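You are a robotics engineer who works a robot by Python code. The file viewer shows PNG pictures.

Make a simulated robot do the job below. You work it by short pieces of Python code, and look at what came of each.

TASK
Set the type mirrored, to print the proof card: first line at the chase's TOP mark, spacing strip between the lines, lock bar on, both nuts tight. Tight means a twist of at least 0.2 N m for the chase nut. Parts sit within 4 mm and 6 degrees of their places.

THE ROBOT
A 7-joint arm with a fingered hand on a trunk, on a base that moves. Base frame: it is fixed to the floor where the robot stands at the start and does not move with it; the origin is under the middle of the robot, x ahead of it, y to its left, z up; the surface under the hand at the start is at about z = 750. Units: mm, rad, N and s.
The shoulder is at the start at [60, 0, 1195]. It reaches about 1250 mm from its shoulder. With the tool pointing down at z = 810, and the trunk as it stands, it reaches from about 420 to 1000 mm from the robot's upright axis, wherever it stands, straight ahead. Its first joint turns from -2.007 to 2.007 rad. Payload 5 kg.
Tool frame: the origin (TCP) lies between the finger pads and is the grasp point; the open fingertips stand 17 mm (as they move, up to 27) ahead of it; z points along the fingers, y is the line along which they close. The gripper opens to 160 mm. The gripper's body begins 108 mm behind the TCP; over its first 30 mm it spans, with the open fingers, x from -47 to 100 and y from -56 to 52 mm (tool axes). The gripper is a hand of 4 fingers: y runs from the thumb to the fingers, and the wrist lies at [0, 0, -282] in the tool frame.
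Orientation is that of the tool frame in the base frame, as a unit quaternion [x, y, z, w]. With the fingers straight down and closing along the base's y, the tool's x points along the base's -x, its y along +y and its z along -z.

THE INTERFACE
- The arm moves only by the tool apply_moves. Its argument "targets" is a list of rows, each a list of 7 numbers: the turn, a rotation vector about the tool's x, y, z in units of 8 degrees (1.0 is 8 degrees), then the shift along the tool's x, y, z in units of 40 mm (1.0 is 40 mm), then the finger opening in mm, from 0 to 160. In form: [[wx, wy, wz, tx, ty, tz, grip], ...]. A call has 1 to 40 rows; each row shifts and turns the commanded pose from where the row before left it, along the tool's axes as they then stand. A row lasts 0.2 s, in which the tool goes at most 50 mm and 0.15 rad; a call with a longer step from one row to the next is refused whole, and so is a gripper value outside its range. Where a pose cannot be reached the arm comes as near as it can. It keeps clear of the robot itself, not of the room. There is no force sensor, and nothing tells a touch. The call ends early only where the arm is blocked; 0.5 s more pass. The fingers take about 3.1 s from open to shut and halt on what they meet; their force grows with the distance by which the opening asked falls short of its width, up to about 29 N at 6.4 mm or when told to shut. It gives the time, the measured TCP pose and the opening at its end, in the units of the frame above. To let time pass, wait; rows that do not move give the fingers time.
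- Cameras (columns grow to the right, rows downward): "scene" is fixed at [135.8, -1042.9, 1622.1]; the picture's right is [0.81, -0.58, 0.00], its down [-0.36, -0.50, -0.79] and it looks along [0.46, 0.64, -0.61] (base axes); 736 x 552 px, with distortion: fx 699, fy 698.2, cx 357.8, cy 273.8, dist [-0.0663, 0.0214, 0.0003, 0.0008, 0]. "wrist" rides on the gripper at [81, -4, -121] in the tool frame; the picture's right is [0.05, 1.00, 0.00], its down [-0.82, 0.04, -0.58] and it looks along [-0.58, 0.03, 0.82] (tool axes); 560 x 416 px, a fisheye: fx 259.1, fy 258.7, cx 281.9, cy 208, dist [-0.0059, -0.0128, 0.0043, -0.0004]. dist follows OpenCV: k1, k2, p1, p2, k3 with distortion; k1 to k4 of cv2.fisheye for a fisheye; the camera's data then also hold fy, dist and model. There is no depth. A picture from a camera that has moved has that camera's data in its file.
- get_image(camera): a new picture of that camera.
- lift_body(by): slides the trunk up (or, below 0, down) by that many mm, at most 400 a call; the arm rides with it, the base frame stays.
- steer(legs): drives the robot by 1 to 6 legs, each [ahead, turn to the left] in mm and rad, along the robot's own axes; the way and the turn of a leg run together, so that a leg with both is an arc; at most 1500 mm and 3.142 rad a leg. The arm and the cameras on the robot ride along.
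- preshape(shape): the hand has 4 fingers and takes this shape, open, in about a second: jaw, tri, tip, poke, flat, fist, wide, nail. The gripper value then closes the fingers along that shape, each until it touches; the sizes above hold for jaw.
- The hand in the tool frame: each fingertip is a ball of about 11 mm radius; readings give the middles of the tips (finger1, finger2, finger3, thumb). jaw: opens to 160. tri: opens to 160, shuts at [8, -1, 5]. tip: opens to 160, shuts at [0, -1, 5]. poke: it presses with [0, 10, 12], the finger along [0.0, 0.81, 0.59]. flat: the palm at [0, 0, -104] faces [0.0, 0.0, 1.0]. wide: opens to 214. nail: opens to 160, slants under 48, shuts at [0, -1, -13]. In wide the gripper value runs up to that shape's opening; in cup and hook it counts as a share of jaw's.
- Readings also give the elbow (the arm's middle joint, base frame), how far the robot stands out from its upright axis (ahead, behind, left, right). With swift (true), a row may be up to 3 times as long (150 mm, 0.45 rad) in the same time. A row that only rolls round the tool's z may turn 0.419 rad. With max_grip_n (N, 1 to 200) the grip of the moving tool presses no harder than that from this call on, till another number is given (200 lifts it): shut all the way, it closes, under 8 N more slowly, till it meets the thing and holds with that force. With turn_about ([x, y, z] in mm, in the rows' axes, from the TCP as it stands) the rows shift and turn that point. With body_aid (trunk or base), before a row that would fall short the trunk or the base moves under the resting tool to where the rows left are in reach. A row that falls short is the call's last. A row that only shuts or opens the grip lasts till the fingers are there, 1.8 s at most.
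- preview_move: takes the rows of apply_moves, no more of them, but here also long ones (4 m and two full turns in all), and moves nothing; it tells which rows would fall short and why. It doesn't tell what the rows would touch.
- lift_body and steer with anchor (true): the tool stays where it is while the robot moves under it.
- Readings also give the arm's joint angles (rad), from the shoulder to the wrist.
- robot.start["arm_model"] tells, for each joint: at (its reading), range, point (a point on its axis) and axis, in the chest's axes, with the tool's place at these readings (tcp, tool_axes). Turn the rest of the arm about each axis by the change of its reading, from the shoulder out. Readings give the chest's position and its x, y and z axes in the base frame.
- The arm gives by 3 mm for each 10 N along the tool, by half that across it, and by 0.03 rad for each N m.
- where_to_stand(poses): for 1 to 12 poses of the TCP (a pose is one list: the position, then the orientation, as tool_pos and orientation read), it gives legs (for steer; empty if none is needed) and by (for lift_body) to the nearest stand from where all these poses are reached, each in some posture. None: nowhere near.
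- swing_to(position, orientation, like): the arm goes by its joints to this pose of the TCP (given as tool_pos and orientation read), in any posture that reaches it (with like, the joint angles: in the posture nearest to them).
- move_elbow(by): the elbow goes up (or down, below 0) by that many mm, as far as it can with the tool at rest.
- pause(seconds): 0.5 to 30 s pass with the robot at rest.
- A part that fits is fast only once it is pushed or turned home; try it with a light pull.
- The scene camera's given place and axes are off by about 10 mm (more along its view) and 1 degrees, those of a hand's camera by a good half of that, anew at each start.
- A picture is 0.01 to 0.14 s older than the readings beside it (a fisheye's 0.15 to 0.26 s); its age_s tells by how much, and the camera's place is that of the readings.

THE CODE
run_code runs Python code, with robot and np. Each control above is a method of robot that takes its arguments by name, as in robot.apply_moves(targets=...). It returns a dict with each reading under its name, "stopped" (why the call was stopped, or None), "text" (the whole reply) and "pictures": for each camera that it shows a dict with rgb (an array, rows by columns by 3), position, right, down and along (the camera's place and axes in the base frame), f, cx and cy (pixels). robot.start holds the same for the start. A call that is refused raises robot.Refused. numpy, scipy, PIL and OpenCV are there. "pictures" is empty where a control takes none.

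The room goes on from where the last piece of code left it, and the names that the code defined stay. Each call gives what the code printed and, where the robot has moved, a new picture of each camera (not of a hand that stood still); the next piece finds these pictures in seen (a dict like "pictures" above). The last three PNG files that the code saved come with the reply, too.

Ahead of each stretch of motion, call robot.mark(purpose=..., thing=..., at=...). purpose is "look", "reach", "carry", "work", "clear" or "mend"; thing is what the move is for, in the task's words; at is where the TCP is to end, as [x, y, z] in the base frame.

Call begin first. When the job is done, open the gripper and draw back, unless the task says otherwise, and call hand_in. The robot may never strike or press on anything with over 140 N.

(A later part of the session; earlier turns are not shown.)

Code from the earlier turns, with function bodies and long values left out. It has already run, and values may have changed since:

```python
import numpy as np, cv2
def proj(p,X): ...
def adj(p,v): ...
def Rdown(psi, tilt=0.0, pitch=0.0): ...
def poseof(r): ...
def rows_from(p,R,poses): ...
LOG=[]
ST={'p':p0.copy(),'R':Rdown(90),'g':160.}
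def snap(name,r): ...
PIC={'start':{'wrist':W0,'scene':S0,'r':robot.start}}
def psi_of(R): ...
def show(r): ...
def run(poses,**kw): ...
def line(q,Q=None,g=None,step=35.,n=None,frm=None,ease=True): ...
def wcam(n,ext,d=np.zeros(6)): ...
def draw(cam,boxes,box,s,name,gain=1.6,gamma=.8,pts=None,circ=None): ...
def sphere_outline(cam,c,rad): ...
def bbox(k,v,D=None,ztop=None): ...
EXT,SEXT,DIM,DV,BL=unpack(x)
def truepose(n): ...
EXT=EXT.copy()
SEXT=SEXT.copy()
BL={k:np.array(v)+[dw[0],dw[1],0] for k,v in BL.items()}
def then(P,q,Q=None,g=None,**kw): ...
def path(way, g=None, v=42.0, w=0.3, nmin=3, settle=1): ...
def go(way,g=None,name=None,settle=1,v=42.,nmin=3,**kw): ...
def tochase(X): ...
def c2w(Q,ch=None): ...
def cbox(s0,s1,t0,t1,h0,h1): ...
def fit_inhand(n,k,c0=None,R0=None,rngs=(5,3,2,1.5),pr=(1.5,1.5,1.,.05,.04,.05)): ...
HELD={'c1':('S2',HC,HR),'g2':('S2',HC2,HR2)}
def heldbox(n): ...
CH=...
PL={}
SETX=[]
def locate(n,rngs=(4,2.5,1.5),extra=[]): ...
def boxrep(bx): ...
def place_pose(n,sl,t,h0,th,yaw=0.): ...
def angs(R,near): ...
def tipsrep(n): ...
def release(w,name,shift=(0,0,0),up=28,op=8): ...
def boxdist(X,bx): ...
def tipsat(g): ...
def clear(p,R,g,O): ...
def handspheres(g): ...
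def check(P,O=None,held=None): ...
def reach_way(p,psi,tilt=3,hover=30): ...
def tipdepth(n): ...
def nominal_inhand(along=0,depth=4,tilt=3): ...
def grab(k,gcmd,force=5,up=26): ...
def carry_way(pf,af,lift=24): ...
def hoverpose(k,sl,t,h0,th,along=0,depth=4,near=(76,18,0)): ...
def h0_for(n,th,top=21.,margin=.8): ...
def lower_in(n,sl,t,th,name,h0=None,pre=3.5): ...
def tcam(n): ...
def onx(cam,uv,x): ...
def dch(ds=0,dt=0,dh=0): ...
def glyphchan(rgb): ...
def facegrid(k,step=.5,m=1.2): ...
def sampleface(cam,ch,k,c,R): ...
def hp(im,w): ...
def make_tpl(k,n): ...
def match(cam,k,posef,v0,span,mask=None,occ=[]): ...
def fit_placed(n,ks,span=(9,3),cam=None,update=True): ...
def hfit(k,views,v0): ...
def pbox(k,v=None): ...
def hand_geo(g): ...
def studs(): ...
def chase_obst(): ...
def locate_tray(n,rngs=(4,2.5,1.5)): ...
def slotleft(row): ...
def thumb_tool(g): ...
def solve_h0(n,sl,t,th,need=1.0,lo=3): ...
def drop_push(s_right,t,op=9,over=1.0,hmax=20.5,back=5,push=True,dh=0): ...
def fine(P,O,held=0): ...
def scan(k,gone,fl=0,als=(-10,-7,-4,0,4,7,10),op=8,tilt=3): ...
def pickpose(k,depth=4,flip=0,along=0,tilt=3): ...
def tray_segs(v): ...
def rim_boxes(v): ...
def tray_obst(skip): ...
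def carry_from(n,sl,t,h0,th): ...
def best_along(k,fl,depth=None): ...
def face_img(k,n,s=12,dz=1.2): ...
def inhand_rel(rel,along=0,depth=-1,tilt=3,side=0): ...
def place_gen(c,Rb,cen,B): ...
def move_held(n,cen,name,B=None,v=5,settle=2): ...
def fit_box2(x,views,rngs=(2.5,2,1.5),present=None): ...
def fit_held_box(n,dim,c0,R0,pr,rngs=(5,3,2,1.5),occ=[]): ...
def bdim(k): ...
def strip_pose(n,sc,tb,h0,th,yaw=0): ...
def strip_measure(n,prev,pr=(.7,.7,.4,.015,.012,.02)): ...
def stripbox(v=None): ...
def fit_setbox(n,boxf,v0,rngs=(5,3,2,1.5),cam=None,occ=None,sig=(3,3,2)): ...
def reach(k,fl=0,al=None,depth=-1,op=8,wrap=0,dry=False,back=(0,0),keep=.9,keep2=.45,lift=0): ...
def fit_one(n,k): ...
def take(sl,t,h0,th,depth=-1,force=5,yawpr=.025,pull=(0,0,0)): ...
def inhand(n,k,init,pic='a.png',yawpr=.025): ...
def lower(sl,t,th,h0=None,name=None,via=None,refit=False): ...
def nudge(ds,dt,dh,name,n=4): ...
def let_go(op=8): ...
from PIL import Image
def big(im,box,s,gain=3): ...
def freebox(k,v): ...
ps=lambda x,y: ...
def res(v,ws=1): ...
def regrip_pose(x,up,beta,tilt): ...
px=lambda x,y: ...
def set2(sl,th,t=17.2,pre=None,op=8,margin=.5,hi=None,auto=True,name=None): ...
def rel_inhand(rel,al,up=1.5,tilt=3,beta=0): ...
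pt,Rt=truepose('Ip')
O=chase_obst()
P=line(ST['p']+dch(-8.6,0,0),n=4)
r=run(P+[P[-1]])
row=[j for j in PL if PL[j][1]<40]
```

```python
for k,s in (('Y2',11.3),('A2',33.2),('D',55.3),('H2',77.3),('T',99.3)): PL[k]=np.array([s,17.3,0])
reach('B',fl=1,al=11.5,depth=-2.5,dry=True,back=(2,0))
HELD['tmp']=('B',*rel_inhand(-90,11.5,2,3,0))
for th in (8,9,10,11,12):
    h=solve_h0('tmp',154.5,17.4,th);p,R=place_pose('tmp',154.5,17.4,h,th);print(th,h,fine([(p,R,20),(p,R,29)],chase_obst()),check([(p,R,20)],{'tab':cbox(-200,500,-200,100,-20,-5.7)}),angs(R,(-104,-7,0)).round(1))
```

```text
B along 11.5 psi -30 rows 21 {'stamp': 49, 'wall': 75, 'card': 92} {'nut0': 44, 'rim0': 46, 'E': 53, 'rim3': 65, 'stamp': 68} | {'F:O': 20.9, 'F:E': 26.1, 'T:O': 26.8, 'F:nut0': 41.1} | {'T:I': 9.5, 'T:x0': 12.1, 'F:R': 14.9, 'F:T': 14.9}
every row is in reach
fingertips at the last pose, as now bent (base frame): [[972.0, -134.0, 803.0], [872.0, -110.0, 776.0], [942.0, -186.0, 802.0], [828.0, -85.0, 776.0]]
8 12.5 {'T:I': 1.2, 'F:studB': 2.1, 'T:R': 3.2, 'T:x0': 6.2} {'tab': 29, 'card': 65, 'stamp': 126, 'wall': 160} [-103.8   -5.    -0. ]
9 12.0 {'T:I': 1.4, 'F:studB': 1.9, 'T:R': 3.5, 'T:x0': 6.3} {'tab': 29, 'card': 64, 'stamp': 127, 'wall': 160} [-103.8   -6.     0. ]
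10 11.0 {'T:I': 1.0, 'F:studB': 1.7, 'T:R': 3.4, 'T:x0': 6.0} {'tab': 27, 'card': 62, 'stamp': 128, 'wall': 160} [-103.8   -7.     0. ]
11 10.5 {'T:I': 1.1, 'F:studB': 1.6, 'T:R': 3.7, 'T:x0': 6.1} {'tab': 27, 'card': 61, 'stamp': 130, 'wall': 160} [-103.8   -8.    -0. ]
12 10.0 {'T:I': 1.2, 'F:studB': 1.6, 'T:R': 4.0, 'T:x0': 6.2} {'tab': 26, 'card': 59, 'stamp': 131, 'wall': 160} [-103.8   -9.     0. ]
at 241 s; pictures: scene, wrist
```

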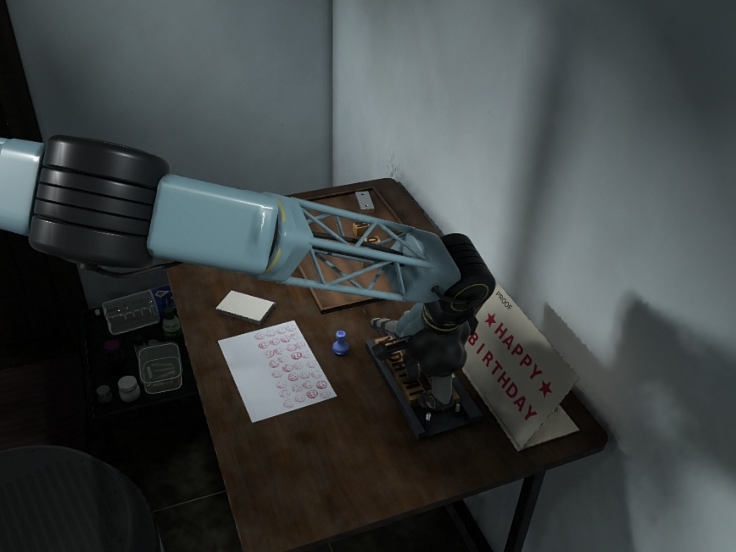

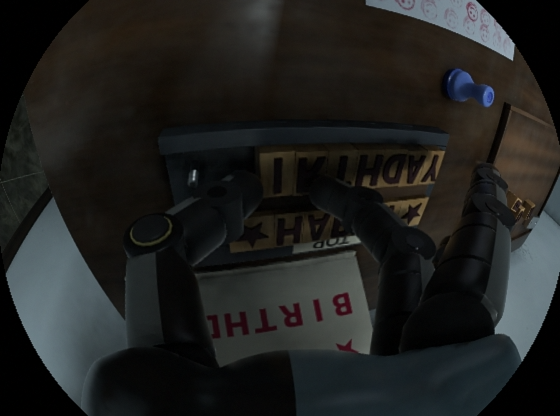

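```python
print([(n,r.get('grip_width'),r['fingertips'][1],r['fingertips'][3]) for n,r,_ in LOG[:14] if 'fingertips' in r])
print([n for n,_,_ in LOG])
def chase_view(cam,s0=-15,s1=230,t0=-15,t1=105,h=21.5,sc=6,gain=2.5):
    S,T=np.meshgrid(np.arange(s0,s1,1/sc),np.arange(t1,t0,-1/sc));X=np.array([c2w([0,0,h])])+S[...,None]*dch(1,0,0)+T[...,None]*dch(0,1,0)
    uv=proj(cam,X.reshape(-1,3)).reshape(S.shape+(2,)).astype(np.float32)
    im=cv2.remap(cam['rgb'].astype(np.float32),uv[...,0],uv[...,1],cv2.INTER_CUBIC);return (255*np.clip(im*gain/255,0,1)**.8).astype(np.uint8)
Image.fromarray(np.vstack([chase_view(wcam('Rp',EXT,DV['Rp']),sc=5),chase_view(adj(PIC['Ig']['scene'],SEXT),sc=5)])).save('a.png')
```

```text
[('m1', 86.2, [-0.7, 48.0, 5.8], [-0.2, -60.0, 4.1]), ('h1', 42.3, [-0.2, 32.3, -12.3], [-0.2, -35.4, -14.0]), ('h2', 39.8, [0.0, 24.2, 4.4], [0.0, -35.2, 3.3]), ('h2', 41.1, [0.4, 31.2, 6.4], [0.0, -32.8, 3.4]), ('g0', 41.0, [0.4, 31.2, 6.4], [0.0, -32.8, 3.4]), ('g1', 31.2, [-0.9, 26.0, 6.3], [0.2, -26.1, 4.6]), ('g2', 31.1, [-0.9, 26.0, 6.3], [0.2, -26.1, 4.6]), ('c1', 31.1, [-0.9, 26.0, 6.3], [0.2, -26.1, 4.6]), ('c2', 31.1, [-0.9, 26.0, 6.3], [0.2, -26.1, 4.6]), ('c3', 31.1, [0.3, 25.4, 6.3], [0.2, -26.1, 4.6]), ('r1', 40.9, [0.1, 31.2, 5.5], [-0.7, -33.3, 3.8]), ('y1h', 30.6, [-0.3, 25.4, 5.4], [-0.9, -27.8, 3.6]), ('y1g', 30.6, [-0.3, 25.4, 5.4], [-0.9, -27.8, 3.6]), ('y1c', 20.1, [0.3, 19.1, 6.2], [0.0, -22.7, 4.3])]
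['m1', 'h1', 'h2', 'h2', 'g0', 'g1', 'g2', 'c1', 'c2', 'c3', 'r1', 'y1h', 'y1g', 'y1c', 'y1d', 'y1e', 'y1f', 'y1p', 'P2g', 'P2c', 'P2d', 'P2p', 'P1g', 'P1g', 'P1g', 'P1l', 'P1c', 'P1d', 'P1p', 'A1g', 'A1c', 'A1d', 'A1p', 'H1g', 'H1c', 'H1d', 'H1p', 'S1g', 'S1c', 'S1d', 'S1e', 'S1p', 'stg', 'stl', 'stc', 'std', 'stp', 'stq', 'Y2g', 'Y2c', 'Y2d', 'Y2e', 'Y2p', 'A2g', 'A2c', 'A2d', 'A2p', 'Dg', 'Dc', 'Dd', 'Dp', 'H2g', 'H2c', 'H2d', 'H2p', 'Tg', 'Tc', 'Td', 'Tp', 'Rg', 'Rc', 'Rd', 'Rp', 'Rm', 'Rn', 'Re', 'Rf', 'Rp', 'Ig', 'Ic', 'Id', 'Ip', 'Iq']
at 241 s; pictures: a.png
```

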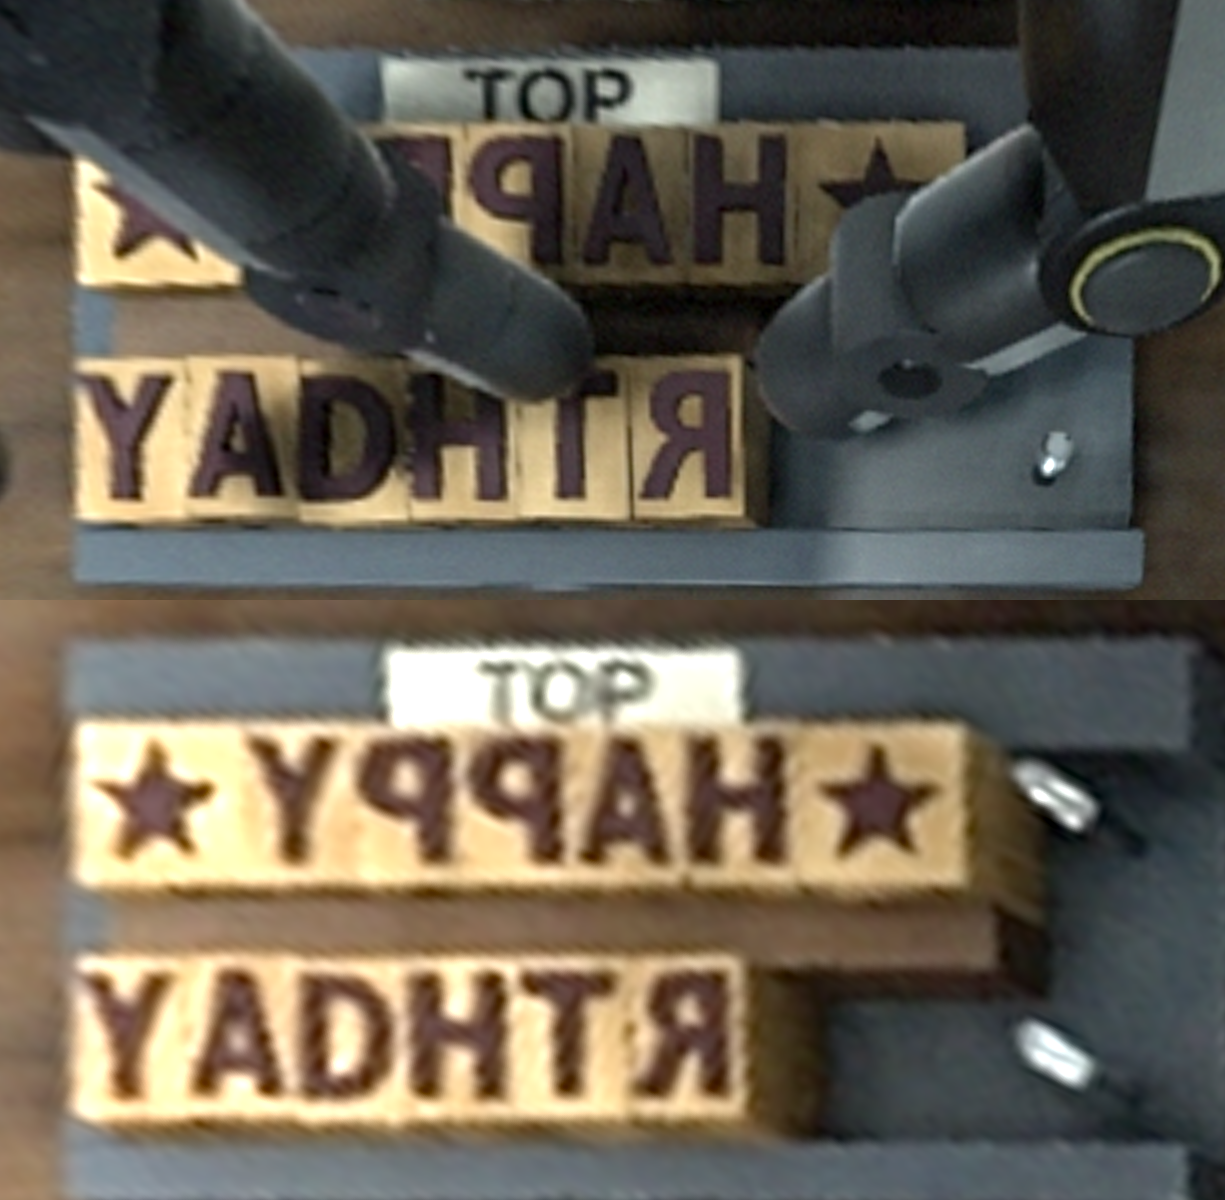

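```python
L={}
for n,r,p in LOG: L.setdefault(n,(r,p))
box=(110,130,470,330)
Image.fromarray(np.vstack([big(L['h1'][1]['wrist']['rgb'],box,3.5,2.5),big(L['g0'][1]['wrist']['rgb'],box,3.5,2.5)])).save('a.png')
print(L['h1'][0]['text'])
def facepic(cam,k,sc=8):
    c,Rb,d=bbox(k,BL[k]);U,V=np.meshgrid(np.arange(22,-22,-1/sc),np.arange(18,-18,-1/sc),indexing='ij');X=c+np.stack([U,V,0*U+10.8],-1)@Rb.T
    uv=proj(cam,X).astype(np.float32);im=cv2.remap(cam['rgb'].astype(np.float32),uv[...,0],uv[...,1],cv2.INTER_CUBIC);return (255*np.clip(im*2.5/255,0,1)**.8).astype(np.uint8)
Image.fromarray(np.hstack([facepic(adj(PIC['Iq']['scene'],SEXT),'B'),facepic(adj(PIC['Rm']['scene'],SEXT),'B'),facepic(wcam('Tg',EXT,DV['Tg']),'B'),facepic(wcam('Dg',EXT,DV['Dg']),'B')])).save('b.png')
for n in ('h1',):
    cam=adj(L[n][1]['scene'],SEXT);p,R=poseof(L[n][0]);uv=proj(cam,p[None])[0].astype(int);print(uv)
    Image.fromarray(np.hstack([big(L[m][1]['scene']['rgb'],(uv[0]-50,uv[1]-70,uv[0]+50,uv[1]+30),7,2.5) for m in('h1','g0')])).save('c.png')
```

```text
time_s: 5.6
tool_pos: [788.9, 58.6, 840.7]
orientation: [0.026, 1.0, 0.001, 0.001]
grip_width: 42.3
shape: nail
fingertips: [[30.4, 123.7, -12.7], [-0.2, 32.3, -12.3], [-29.9, 123.4, -13.6], [-0.2, -35.4, -14.0]]
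joint angles: [0.124, 0.937, 0.298, 1.59, -0.387, 0.672, -1.154]
elbow: [484.5, -40.3, 1456.5]
joints allow a turn about the tool's z of: [5.236, -2.269]
trunk travel left (down, up): [-550.0, 440.0]
robot x, y, heading: [0.8, 2.4, -0.003]
stands out: [855.0, 310.0, 350.0, 350.0]
chest position: [-1.4, -0.9, 1195.3]
chest axes: [[1.0, 0.0, 0.0], [0.0, 1.0, 0.0], [0.0, 0.0, 1.0]]
[301 200]
at 241 s; pictures: a.png, b.png, c.png
```

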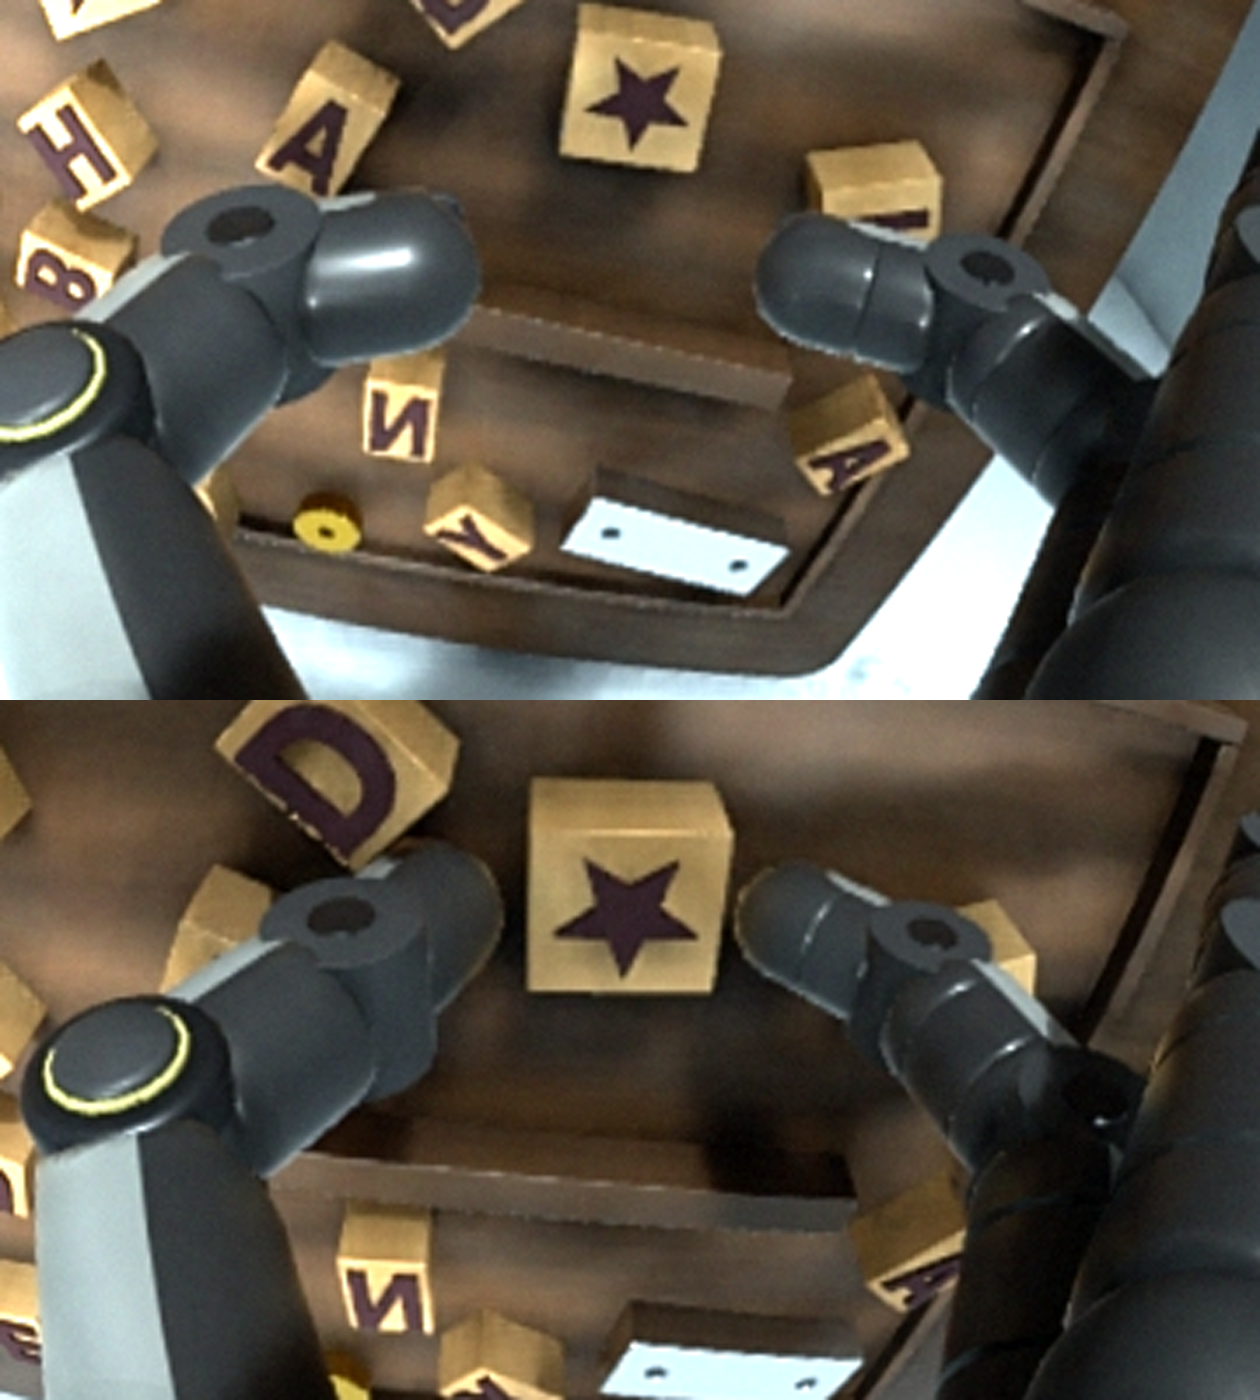

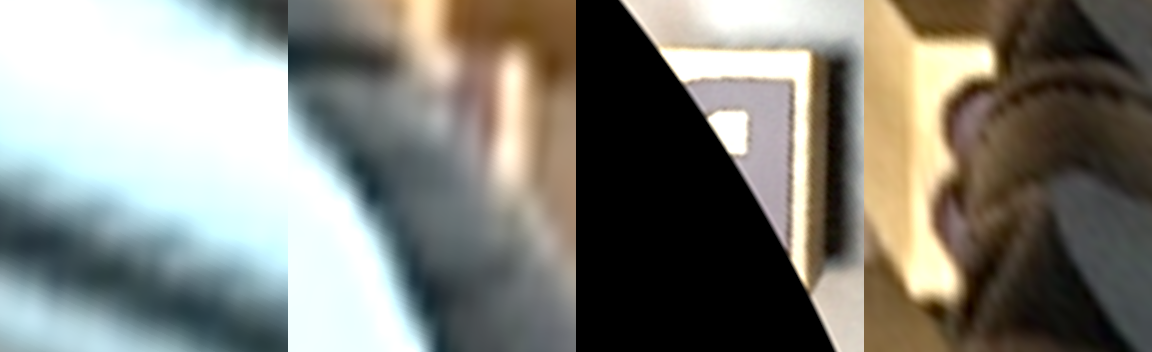

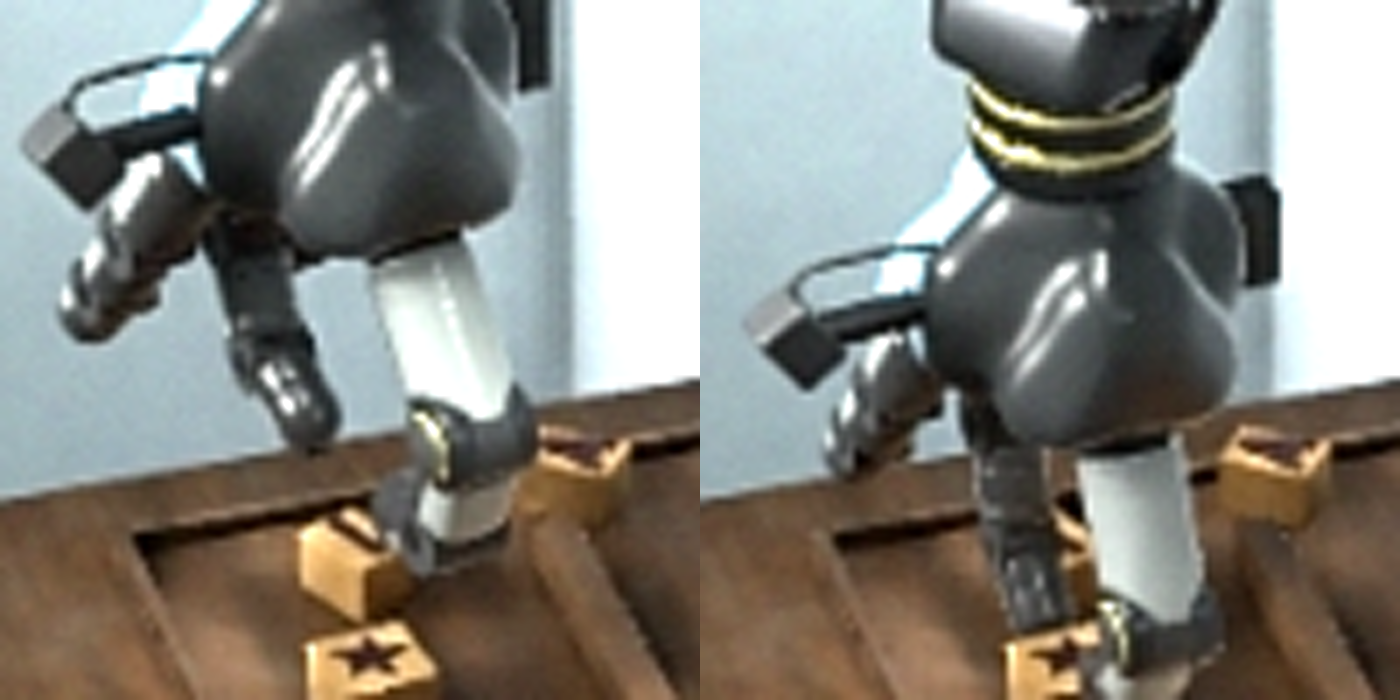

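```python
for n in ('S1c','S1d','S1e'): print(n,L[n][0]['joint angles'],L[n][0]['tool_pos'],round(psi_of(poseof(L[n][0])[1]),1))
PSI=CH[3]+180
pD=c2w([55.3,15.2,38.2]);RD=Rdown(PSI,0)
O=chase_obst();print(fine([(pD,RD,23)],O),check([(pD,RD,23)]),check([(pD+dch(3,3,0),Rdown(PSI-180,0),23)]))
a0=ST['ang'];up=ST['p']+dch(2,0,1.5)
way=[(ST['p']+dch(1,0,22),a0[0]+3,a0[1]*.8),(c2w([85,16,66]),140,3),(pD+[0,0,20],PSI-1,0),(pD+[0,0,8],PSI,0)]
sv=ST['p'];ST['p']=up;P=[(up,ST['R'],ST['g'])]+path(way,[28,28,28,23]);ST['p']=sv
print(len(P),check(P),fine(P[1:],O))
P2=then(P,pD+[0,0,28],n=2)
for a in np.linspace(PSI,PSI-180,10)[1:]: P2.append((pD+[0,0,28],Rdown(a,0),23))
P2=then(P2,pD+dch(3,3,0),n=2)
print(len(P2),check(P2));print(robot.preview_move(targets=rows_from(ST['p'],ST['R'],P2))['text'])
```

```text
S1c [1.087, 1.382, 0.962, 1.15, -1.103, 1.168, -3.005] [724.7, -500.9, 795.8] 166.1
S1d [1.089, 1.37, 0.953, 1.178, -1.108, 1.155, -2.976] [721.9, -496.0, 794.9] 165.6
S1e [1.082, 1.377, 0.948, 1.173, -1.108, 1.152, -2.974] [724.7, -495.3, 789.9] 165.6
{'T:x0': -0.0, 'T:D': 0.5, 'T:Y1': 1.0, 'T:P2': 1.0} {'stamp': 32, 'card': 64, 'wall': 197} {'card': 5, 'stamp': 55, 'wall': 148}
17 {'stamp': 34, 'card': 68, 'wall': 197} {'T:Y1': 4.7, 'T:P2': 4.7, 'F:D': 7.9, 'T:x0': 8.0}
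30 {'card': 5, 'stamp': 27, 'wall': 148}
every row is in reach
fingertips at the last pose, as now bent (base frame): [[833.0, -389.0, 806.0], [729.0, -395.0, 786.0], [819.0, -448.0, 805.0], [679.0, -382.0, 788.0]]
at 241 s; pictures: scene, wrist
```

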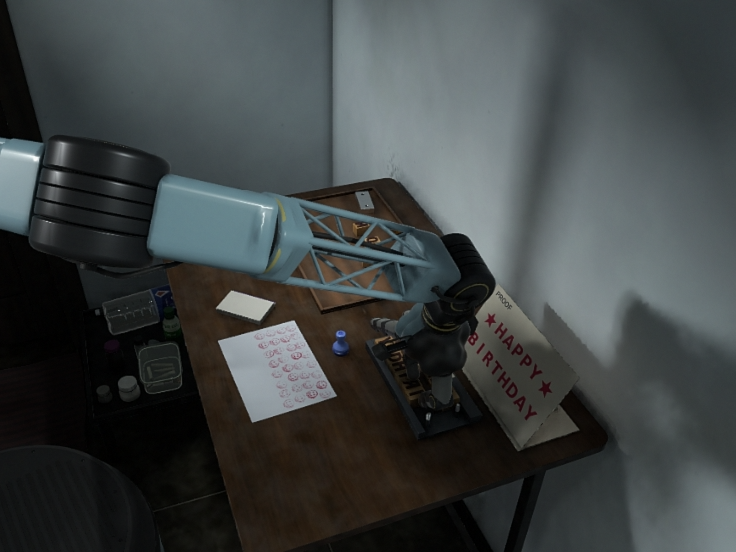

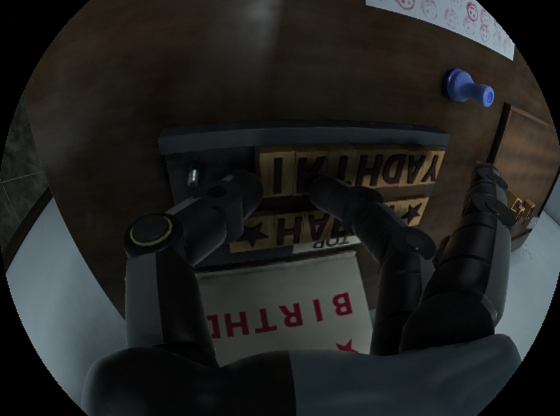

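```python
robot.mark(purpose='mend',thing='D type block',at=pD.tolist())
r=run(P+[P[-1]]);ST['ang']=np.array([PSI,0,0.]);show(r);snap('Dh',r);ob=locate('Dh');pt,Rt=truepose('Dh')
print(DV['Dh'].round(3),'tcp',tochase(pt).round(1),angs(Rt,ST['ang']).round(1),tipsrep('Dh'))
cam=wcam('Dh',EXT,DV['Dh']);draw(cam,[pbox(k) for k in('D','H2','A2','P2','Y1')]+SETX,(170,90,410,260),5,'a.png',gain=3,pts=ob[2],circ=[sphere_outline(cam,pt+Rt@np.array(r['fingertips'][i]),a) for i,a in((1,10),(3,13))])
```

```text
t 244.8 pos [ 703.2 -384.2  799.4] err [-0.5  0.1 -2. ] rerr [ 0.27  0.21 -0.  ] psi 166.2 g 24.9 stop None 
 tips [[30.6, 122.0, -13.5], [0.2, 22.5, 5.9], [-29.9, 124.3, -13.8], [-0.4, -23.4, 3.7]] q [1.15, 1.337, 1.038, 1.506, -1.262, 1.075, -2.69]
[ 0.433 -0.471 -2.158  0.001  0.001  0.003] tcp [57.5 17.1 44.1] [166.4   0.2   0.1] [[88.6, -104.7, 58.0], [57.8, -5.4, 38.3], [28.1, -107.2, 58.4], [57.0, 40.5, 40.4]]
at 245 s; pictures: scene, wrist, a.png
```

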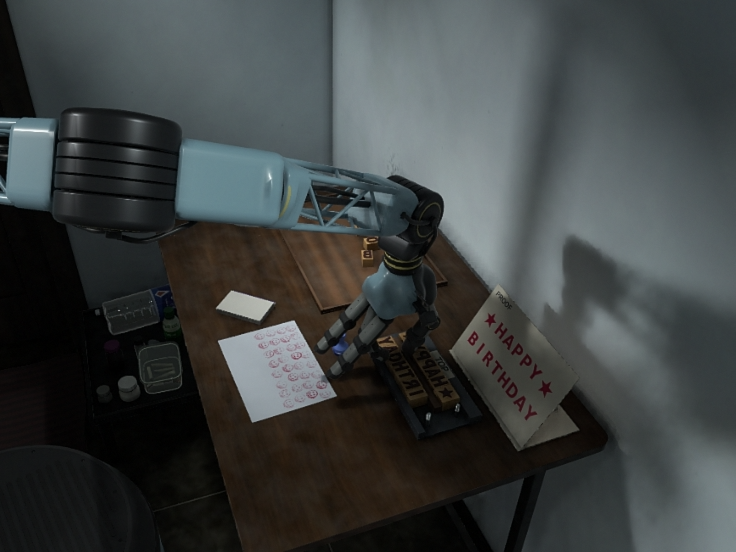

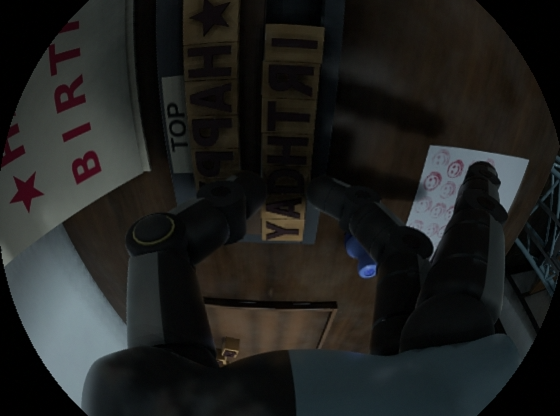

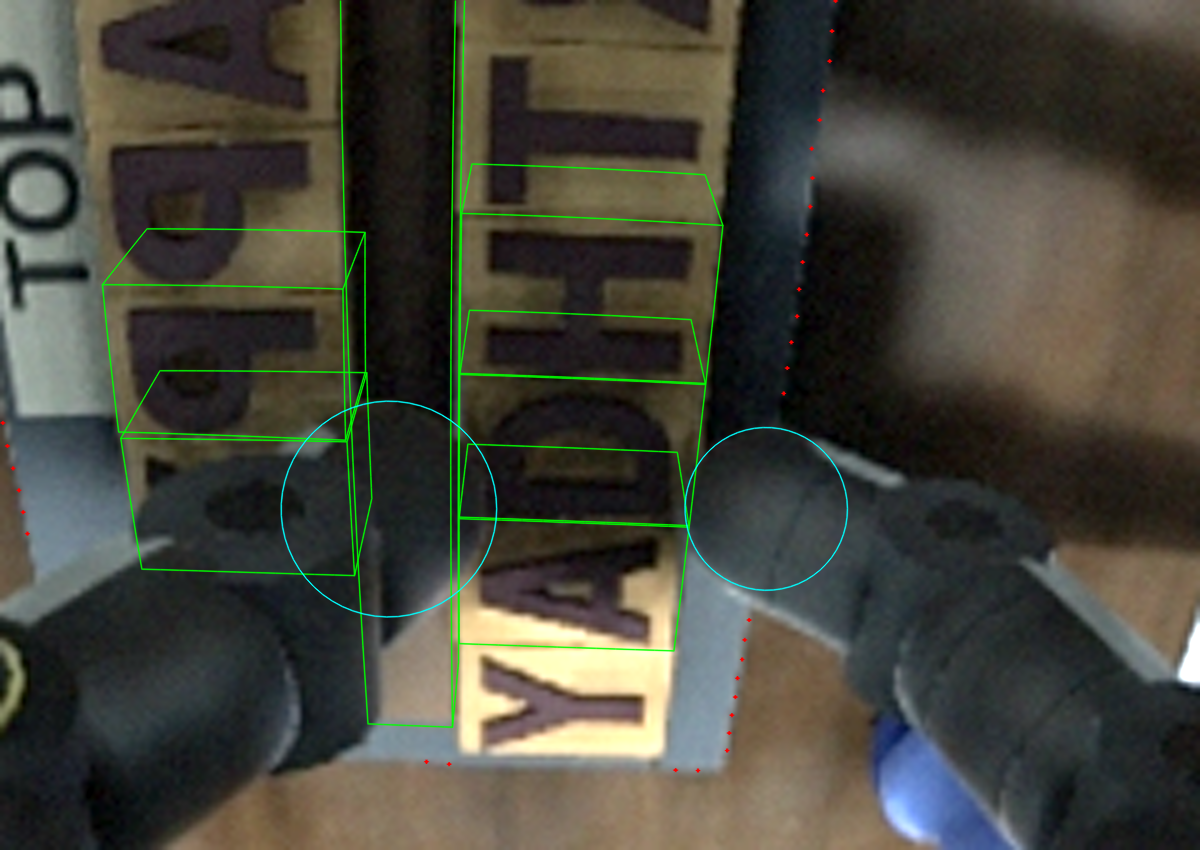

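```python
r=go([(ST['p']+dch(-2.1,-1.5,-5.9),PSI-.2,0)],23,name='Di',v=5,settle=2);ob=locate('Di');pt,Rt=truepose('Di')
print(DV['Di'].round(3),'tcp',tochase(pt).round(1),angs(Rt,ST['ang']).round(1),tipsrep('Di'),fine([(pt,Rt,23)],chase_obst()))
cam=wcam('Di',EXT,DV['Di']);draw(cam,[pbox(k) for k in('D','H2','A2','P2','Y1')]+SETX,(170,90,410,260),5,'a.png',gain=3,pts=ob[2],circ=[sphere_outline(cam,pt+Rt@np.array(r['fingertips'][i]),a) for i,a in((1,10),(3,13))])
```

```text
t 246.1 pos [ 701.9 -382.8  793.7] err [-0.9 -0.8 -1.8] rerr [0.18 0.14 0.04] psi 166.0 g 24.9 stop None 
 tips [[30.6, 122.0, -13.5], [0.2, 22.5, 5.9], [-29.9, 124.3, -13.8], [-0.4, -23.4, 3.7]] q [1.15, 1.339, 1.031, 1.513, -1.265, 1.066, -2.681]
[ 1.125 -0.849 -1.374 -0.001  0.     0.002] tcp [55.2 15.3 39.4] [166.3   0.2   0.2] [[86.1, -106.6, 53.2], [55.5, -7.2, 33.5], [25.6, -109.0, 53.7], [54.8, 38.7, 35.6]] {'T:x0': 1.0, 'T:D': 1.5, 'T:Y1': 1.9, 'T:P2': 1.9}
at 246 s; pictures: scene, wrist, a.png
```

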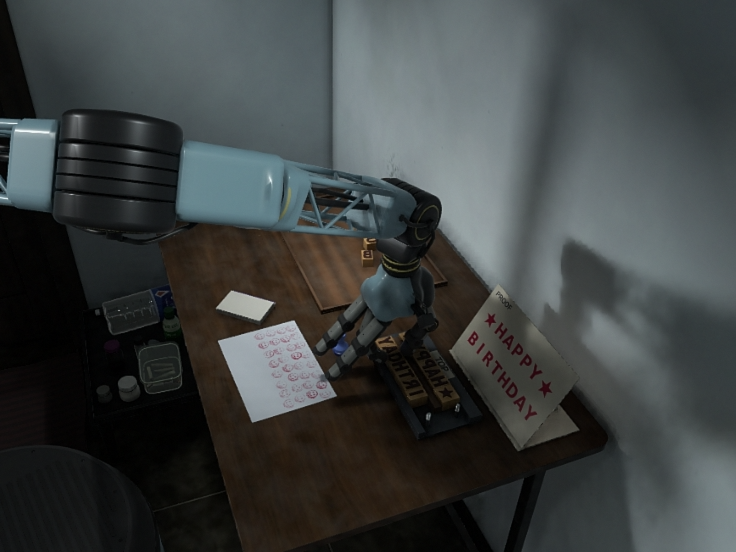

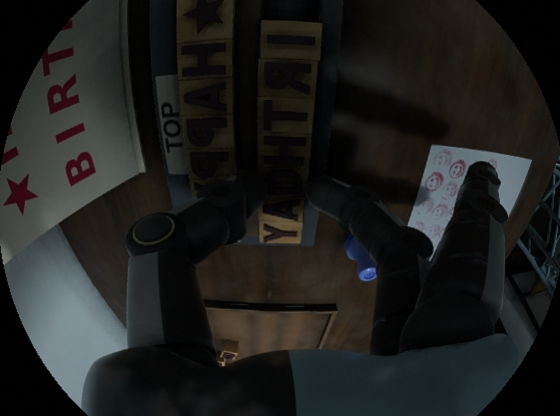

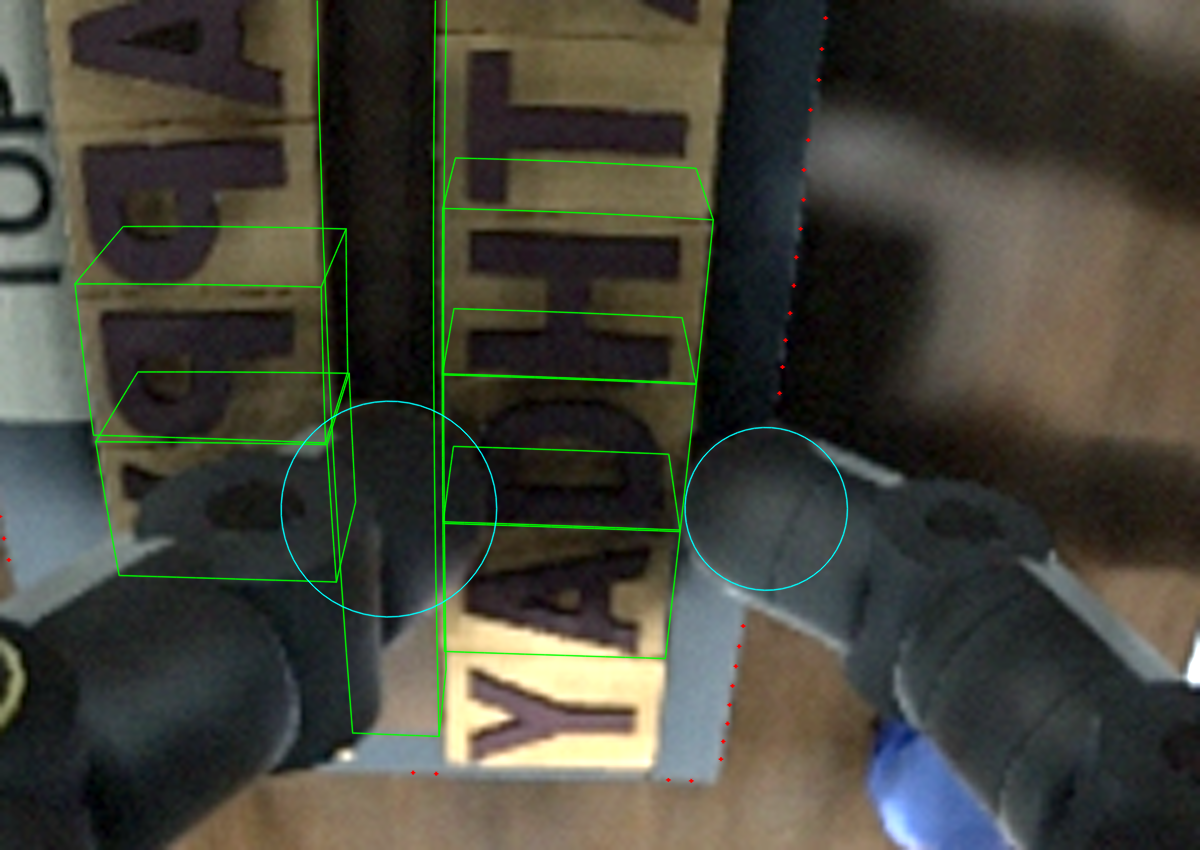

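```python
P=line(ST['p']+dch(0,0,-1.0),n=1);P.append((P[-1][0],ST['R'],0))
r=run(P,max_grip_n=7);show(r);snap('Dj',r);ob=locate('Dj');pt,Rt=truepose('Dj')
print(DV['Dj'].round(3),'tcp',tochase(pt).round(1),angs(Rt,ST['ang']).round(1),tipsrep('Dj'))
cam=wcam('Dj',EXT,DV['Dj']);draw(cam,[pbox(k) for k in('D',)],(170,90,410,260),5,'a.png',gain=3.5,pts=ob[2],circ=[sphere_outline(cam,pt+Rt@np.array(r['fingertips'][i]),a) for i,a in((1,10),(3,13))])
```

```text
t 247.4 pos [ 701.8 -382.9  794. ] err [-1.  -0.9 -0.5] rerr [0.18 0.14 0.04] psi 166.0 g 17.4 stop None 
 tips [[29.9, 116.1, -7.2], [0.1, 15.9, 5.2], [-29.4, 116.5, -7.7], [0.1, -20.2, 3.1]] q [1.154, 1.34, 1.04, 1.513, -1.271, 1.073, -2.679]
[ 1.193 -0.641 -2.084  0.     0.     0.002] tcp [55.1 15.2 39. ] [166.3   0.2   0.2] [[85.3, -100.8, 46.5], [55.2, -0.7, 33.9], [26.0, -101.3, 47.2], [55.1, 35.4, 35.9]]
at 247 s; pictures: scene, wrist, a.png
```

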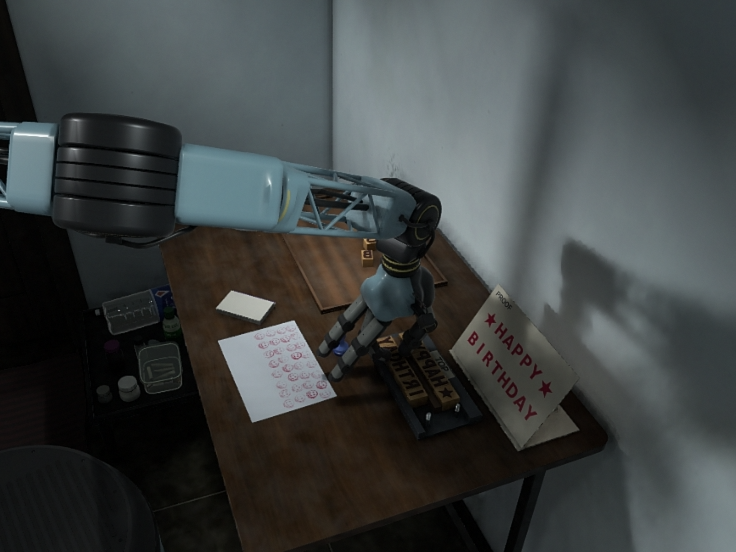

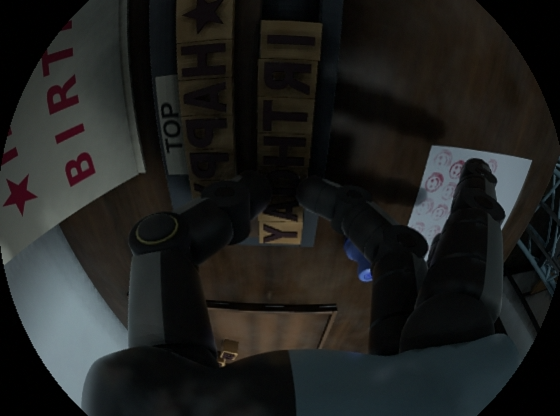

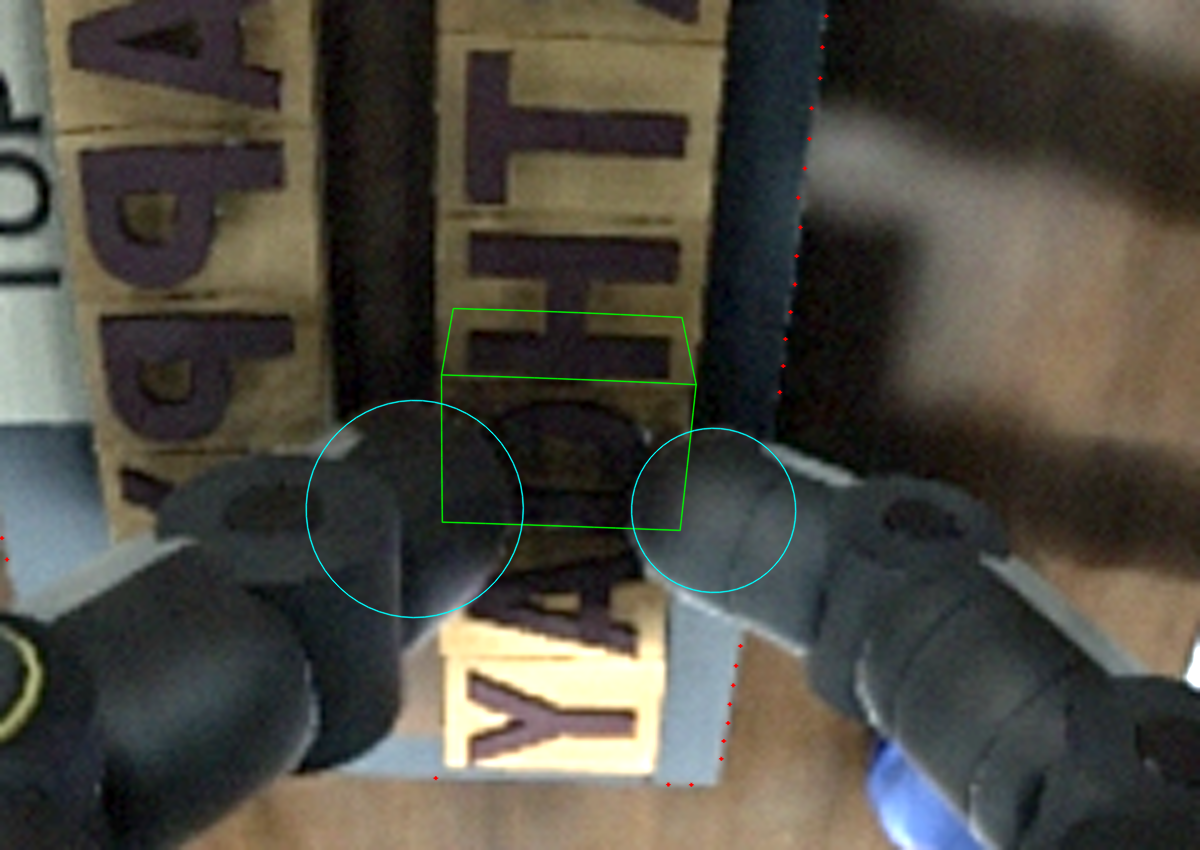

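```python
robot.mark(purpose='mend',thing='D type block',at=(ST['p']+dch(4,0,0)).tolist())
p0=ST['p'].copy();P=line(p0+dch(8,0,0),n=5);r=run(P+[P[-1]]);show(r);snap('Dk',r);ob=locate('Dk');pt,Rt=truepose('Dk')
print(DV['Dk'].round(3),'tcp',tochase(pt).round(1),tipsrep('Dk'))
sv={k:v.copy() for k,v in PL.items()}
for k in ('I','R','T','H2'): PL[k]=PL[k]+[5,0,0]
fit_placed('Dk',['I','R','T','H2','A2','Y2'],(8,3))
cam=wcam('Dk',EXT,DV['Dk']);draw(cam,[],(170,0,410,260),4,'a.png',gain=3.5)
```

```text
t 248.7 pos [ 699.8 -388.6  793.5] err [-1.1  1.1 -1. ] rerr [0.25 0.05 0.04] psi 166.0 g 15.8 stop None 
 tips [[30.4, 95.3, 3.7], [0.3, 15.3, 5.6], [-29.9, 106.6, -1.3], [0.2, -17.8, 3.3]] q [1.161, 1.34, 1.04, 1.508, -1.267, 1.072, -2.695]
[ 0.596  0.482 -0.601  0.001  0.     0.   ] tcp [62.7 14.5 39.3] [[93.4, -80.7, 35.7], [63.1, -0.8, 33.8], [33.1, -92.2, 41.0], [62.9, 32.3, 36.0]]
  I s 139.3..161.2 t 16.3 yaw 0.6  ncc 0.95 seen 1.00
  R s 116.8..138.6 t 17.0 yaw -0.9  ncc 0.81 seen 1.00
  T s 94.8..116.7 t 17.5 yaw 0.4  ncc 0.92 seen 1.00
  H2 s 72.9..94.7 t 17.1 yaw -1.3  ncc 0.84 seen 1.00
  A2 s 22.4..44.3 t 18.3 yaw 1.1  ncc 0.78 seen 0.75
  Y2 s 0.6..22.5 t 16.8 yaw -0.3  ncc 0.86 seen 1.00
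at 249 s; pictures: scene, wrist, a.png
```

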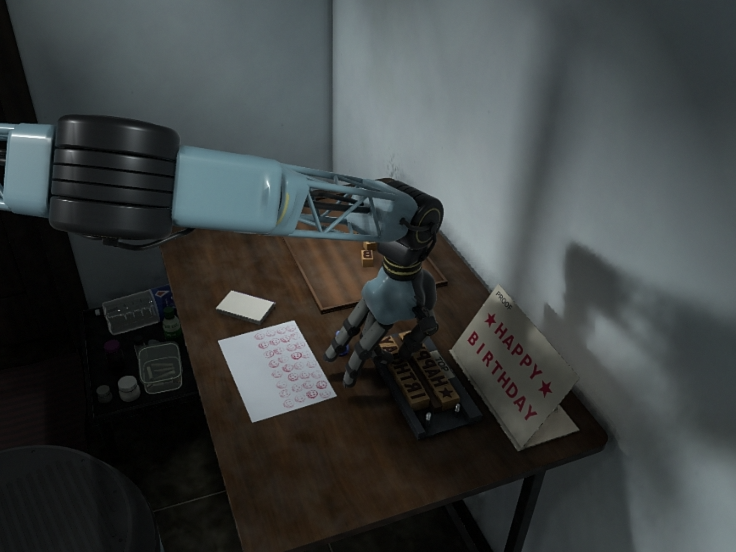

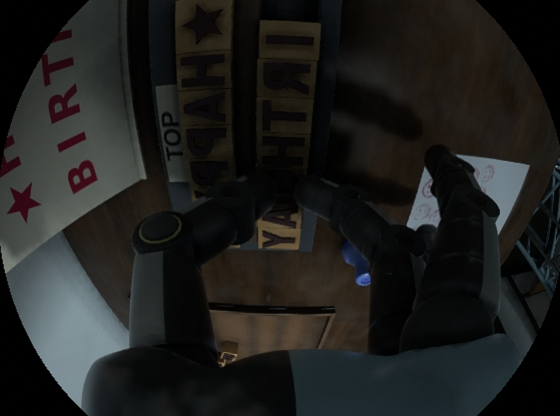

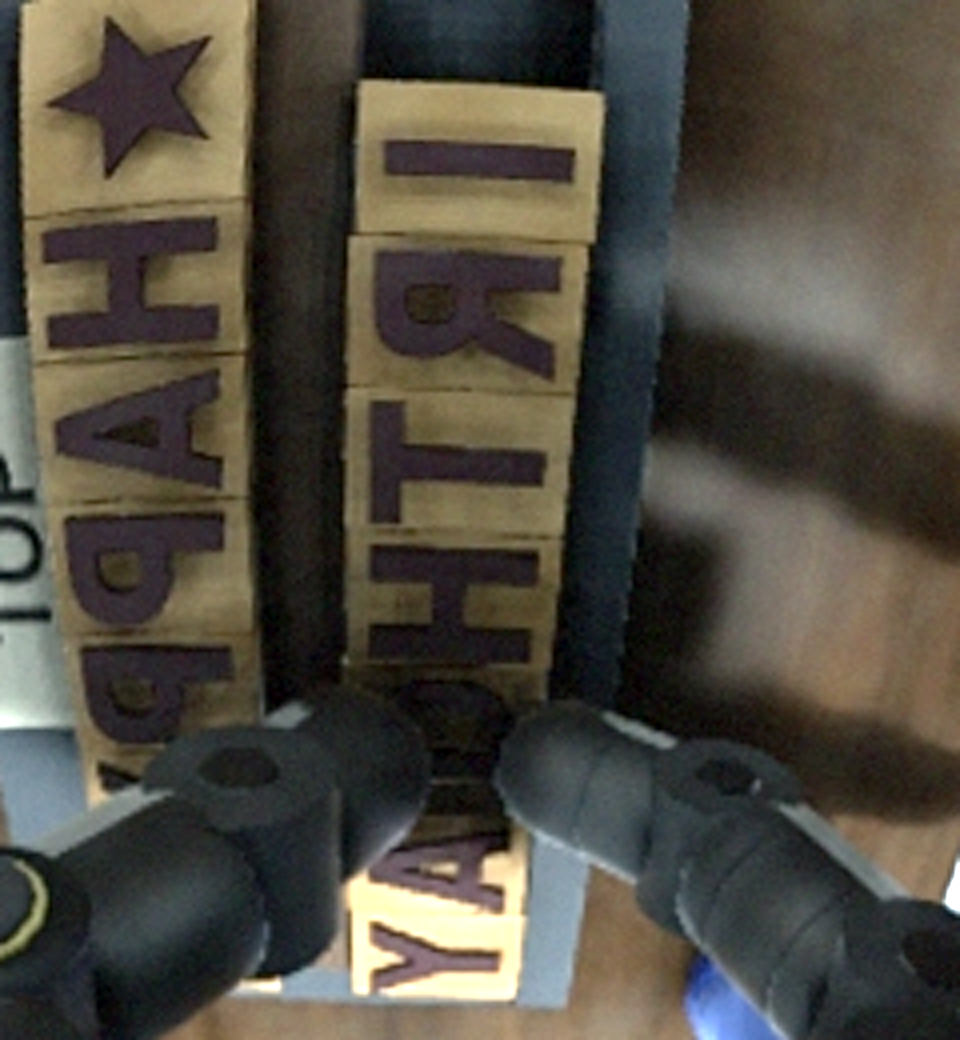

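```python
PL['D']=np.array([61.8,17.2,0]);fit_placed('Dk',['D'],(3,3),update=False)
cD,RbD,dD=pbox('D');pt,Rt=truepose('Dk');HELD['Dk']=('D',Rt.T@(cD-pt),Rt.T@RbD);PL.pop('D')
p0=ST['p'].copy();P=line(p0+dch(-3,0,2),n=2);P=then(P,p0+dch(-3.5,0,32),n=5)
r=run(P+[P[-1]]);show(r);snap('Dl',r)
c_,R_,v=fit_inhand('Dl','D',*HELD['Dk'][1:],pr=(1.5,1.5,1.,.05,.05,.05),rngs=(4,3,2,1.5));HELD['Dl']=('D',c_,R_);ob=locate('Dl')
print(v[:3].round(1),np.degrees(v[3:]).round(1),boxrep(heldbox('Dl')[0]),tipdepth('Dl'))
cam=wcam('Dl',EXT,DV['Dl']);draw(cam,heldbox('Dl'),(200,100,380,240),6,'a.png',gain=3.5)
Image.fromarray(big(PIC['Dl']['scene']['rgb'],(340,290,480,430),7,2.5)).save('b.png')
```

```text
D s 52.5..74.3 t 19.5 yaw -13.4  ncc 0.46 seen 0.55 (poor)
t 250.8 pos [ 700.7 -387.7  823.6] err [-1.  -1.4 -2.9] rerr [0.2  0.3  0.04] psi 166.0 g 0.0 stop None 
 tips [[30.4, 124.4, -14.8], [0.3, 9.5, 6.5], [-30.4, 120.1, -9.5], [-0.2, -11.8, 5.2]] q [1.169, 1.311, 1.066, 1.522, -1.244, 1.101, -2.695]
[0.3 1.5 0.1] [3.1 0.8 0. ] centre [60.5 16.4 41. ] yaw -0.1 pitch -3.0 roll -1.0 | s 49.8..71.7 t 1.0..32.8 low 29.5 [[-9.6, -1.2, 11.5], [11.8, -0.7, 11.6]]
at 251 s; pictures: scene, wrist, a.png, b.png
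```

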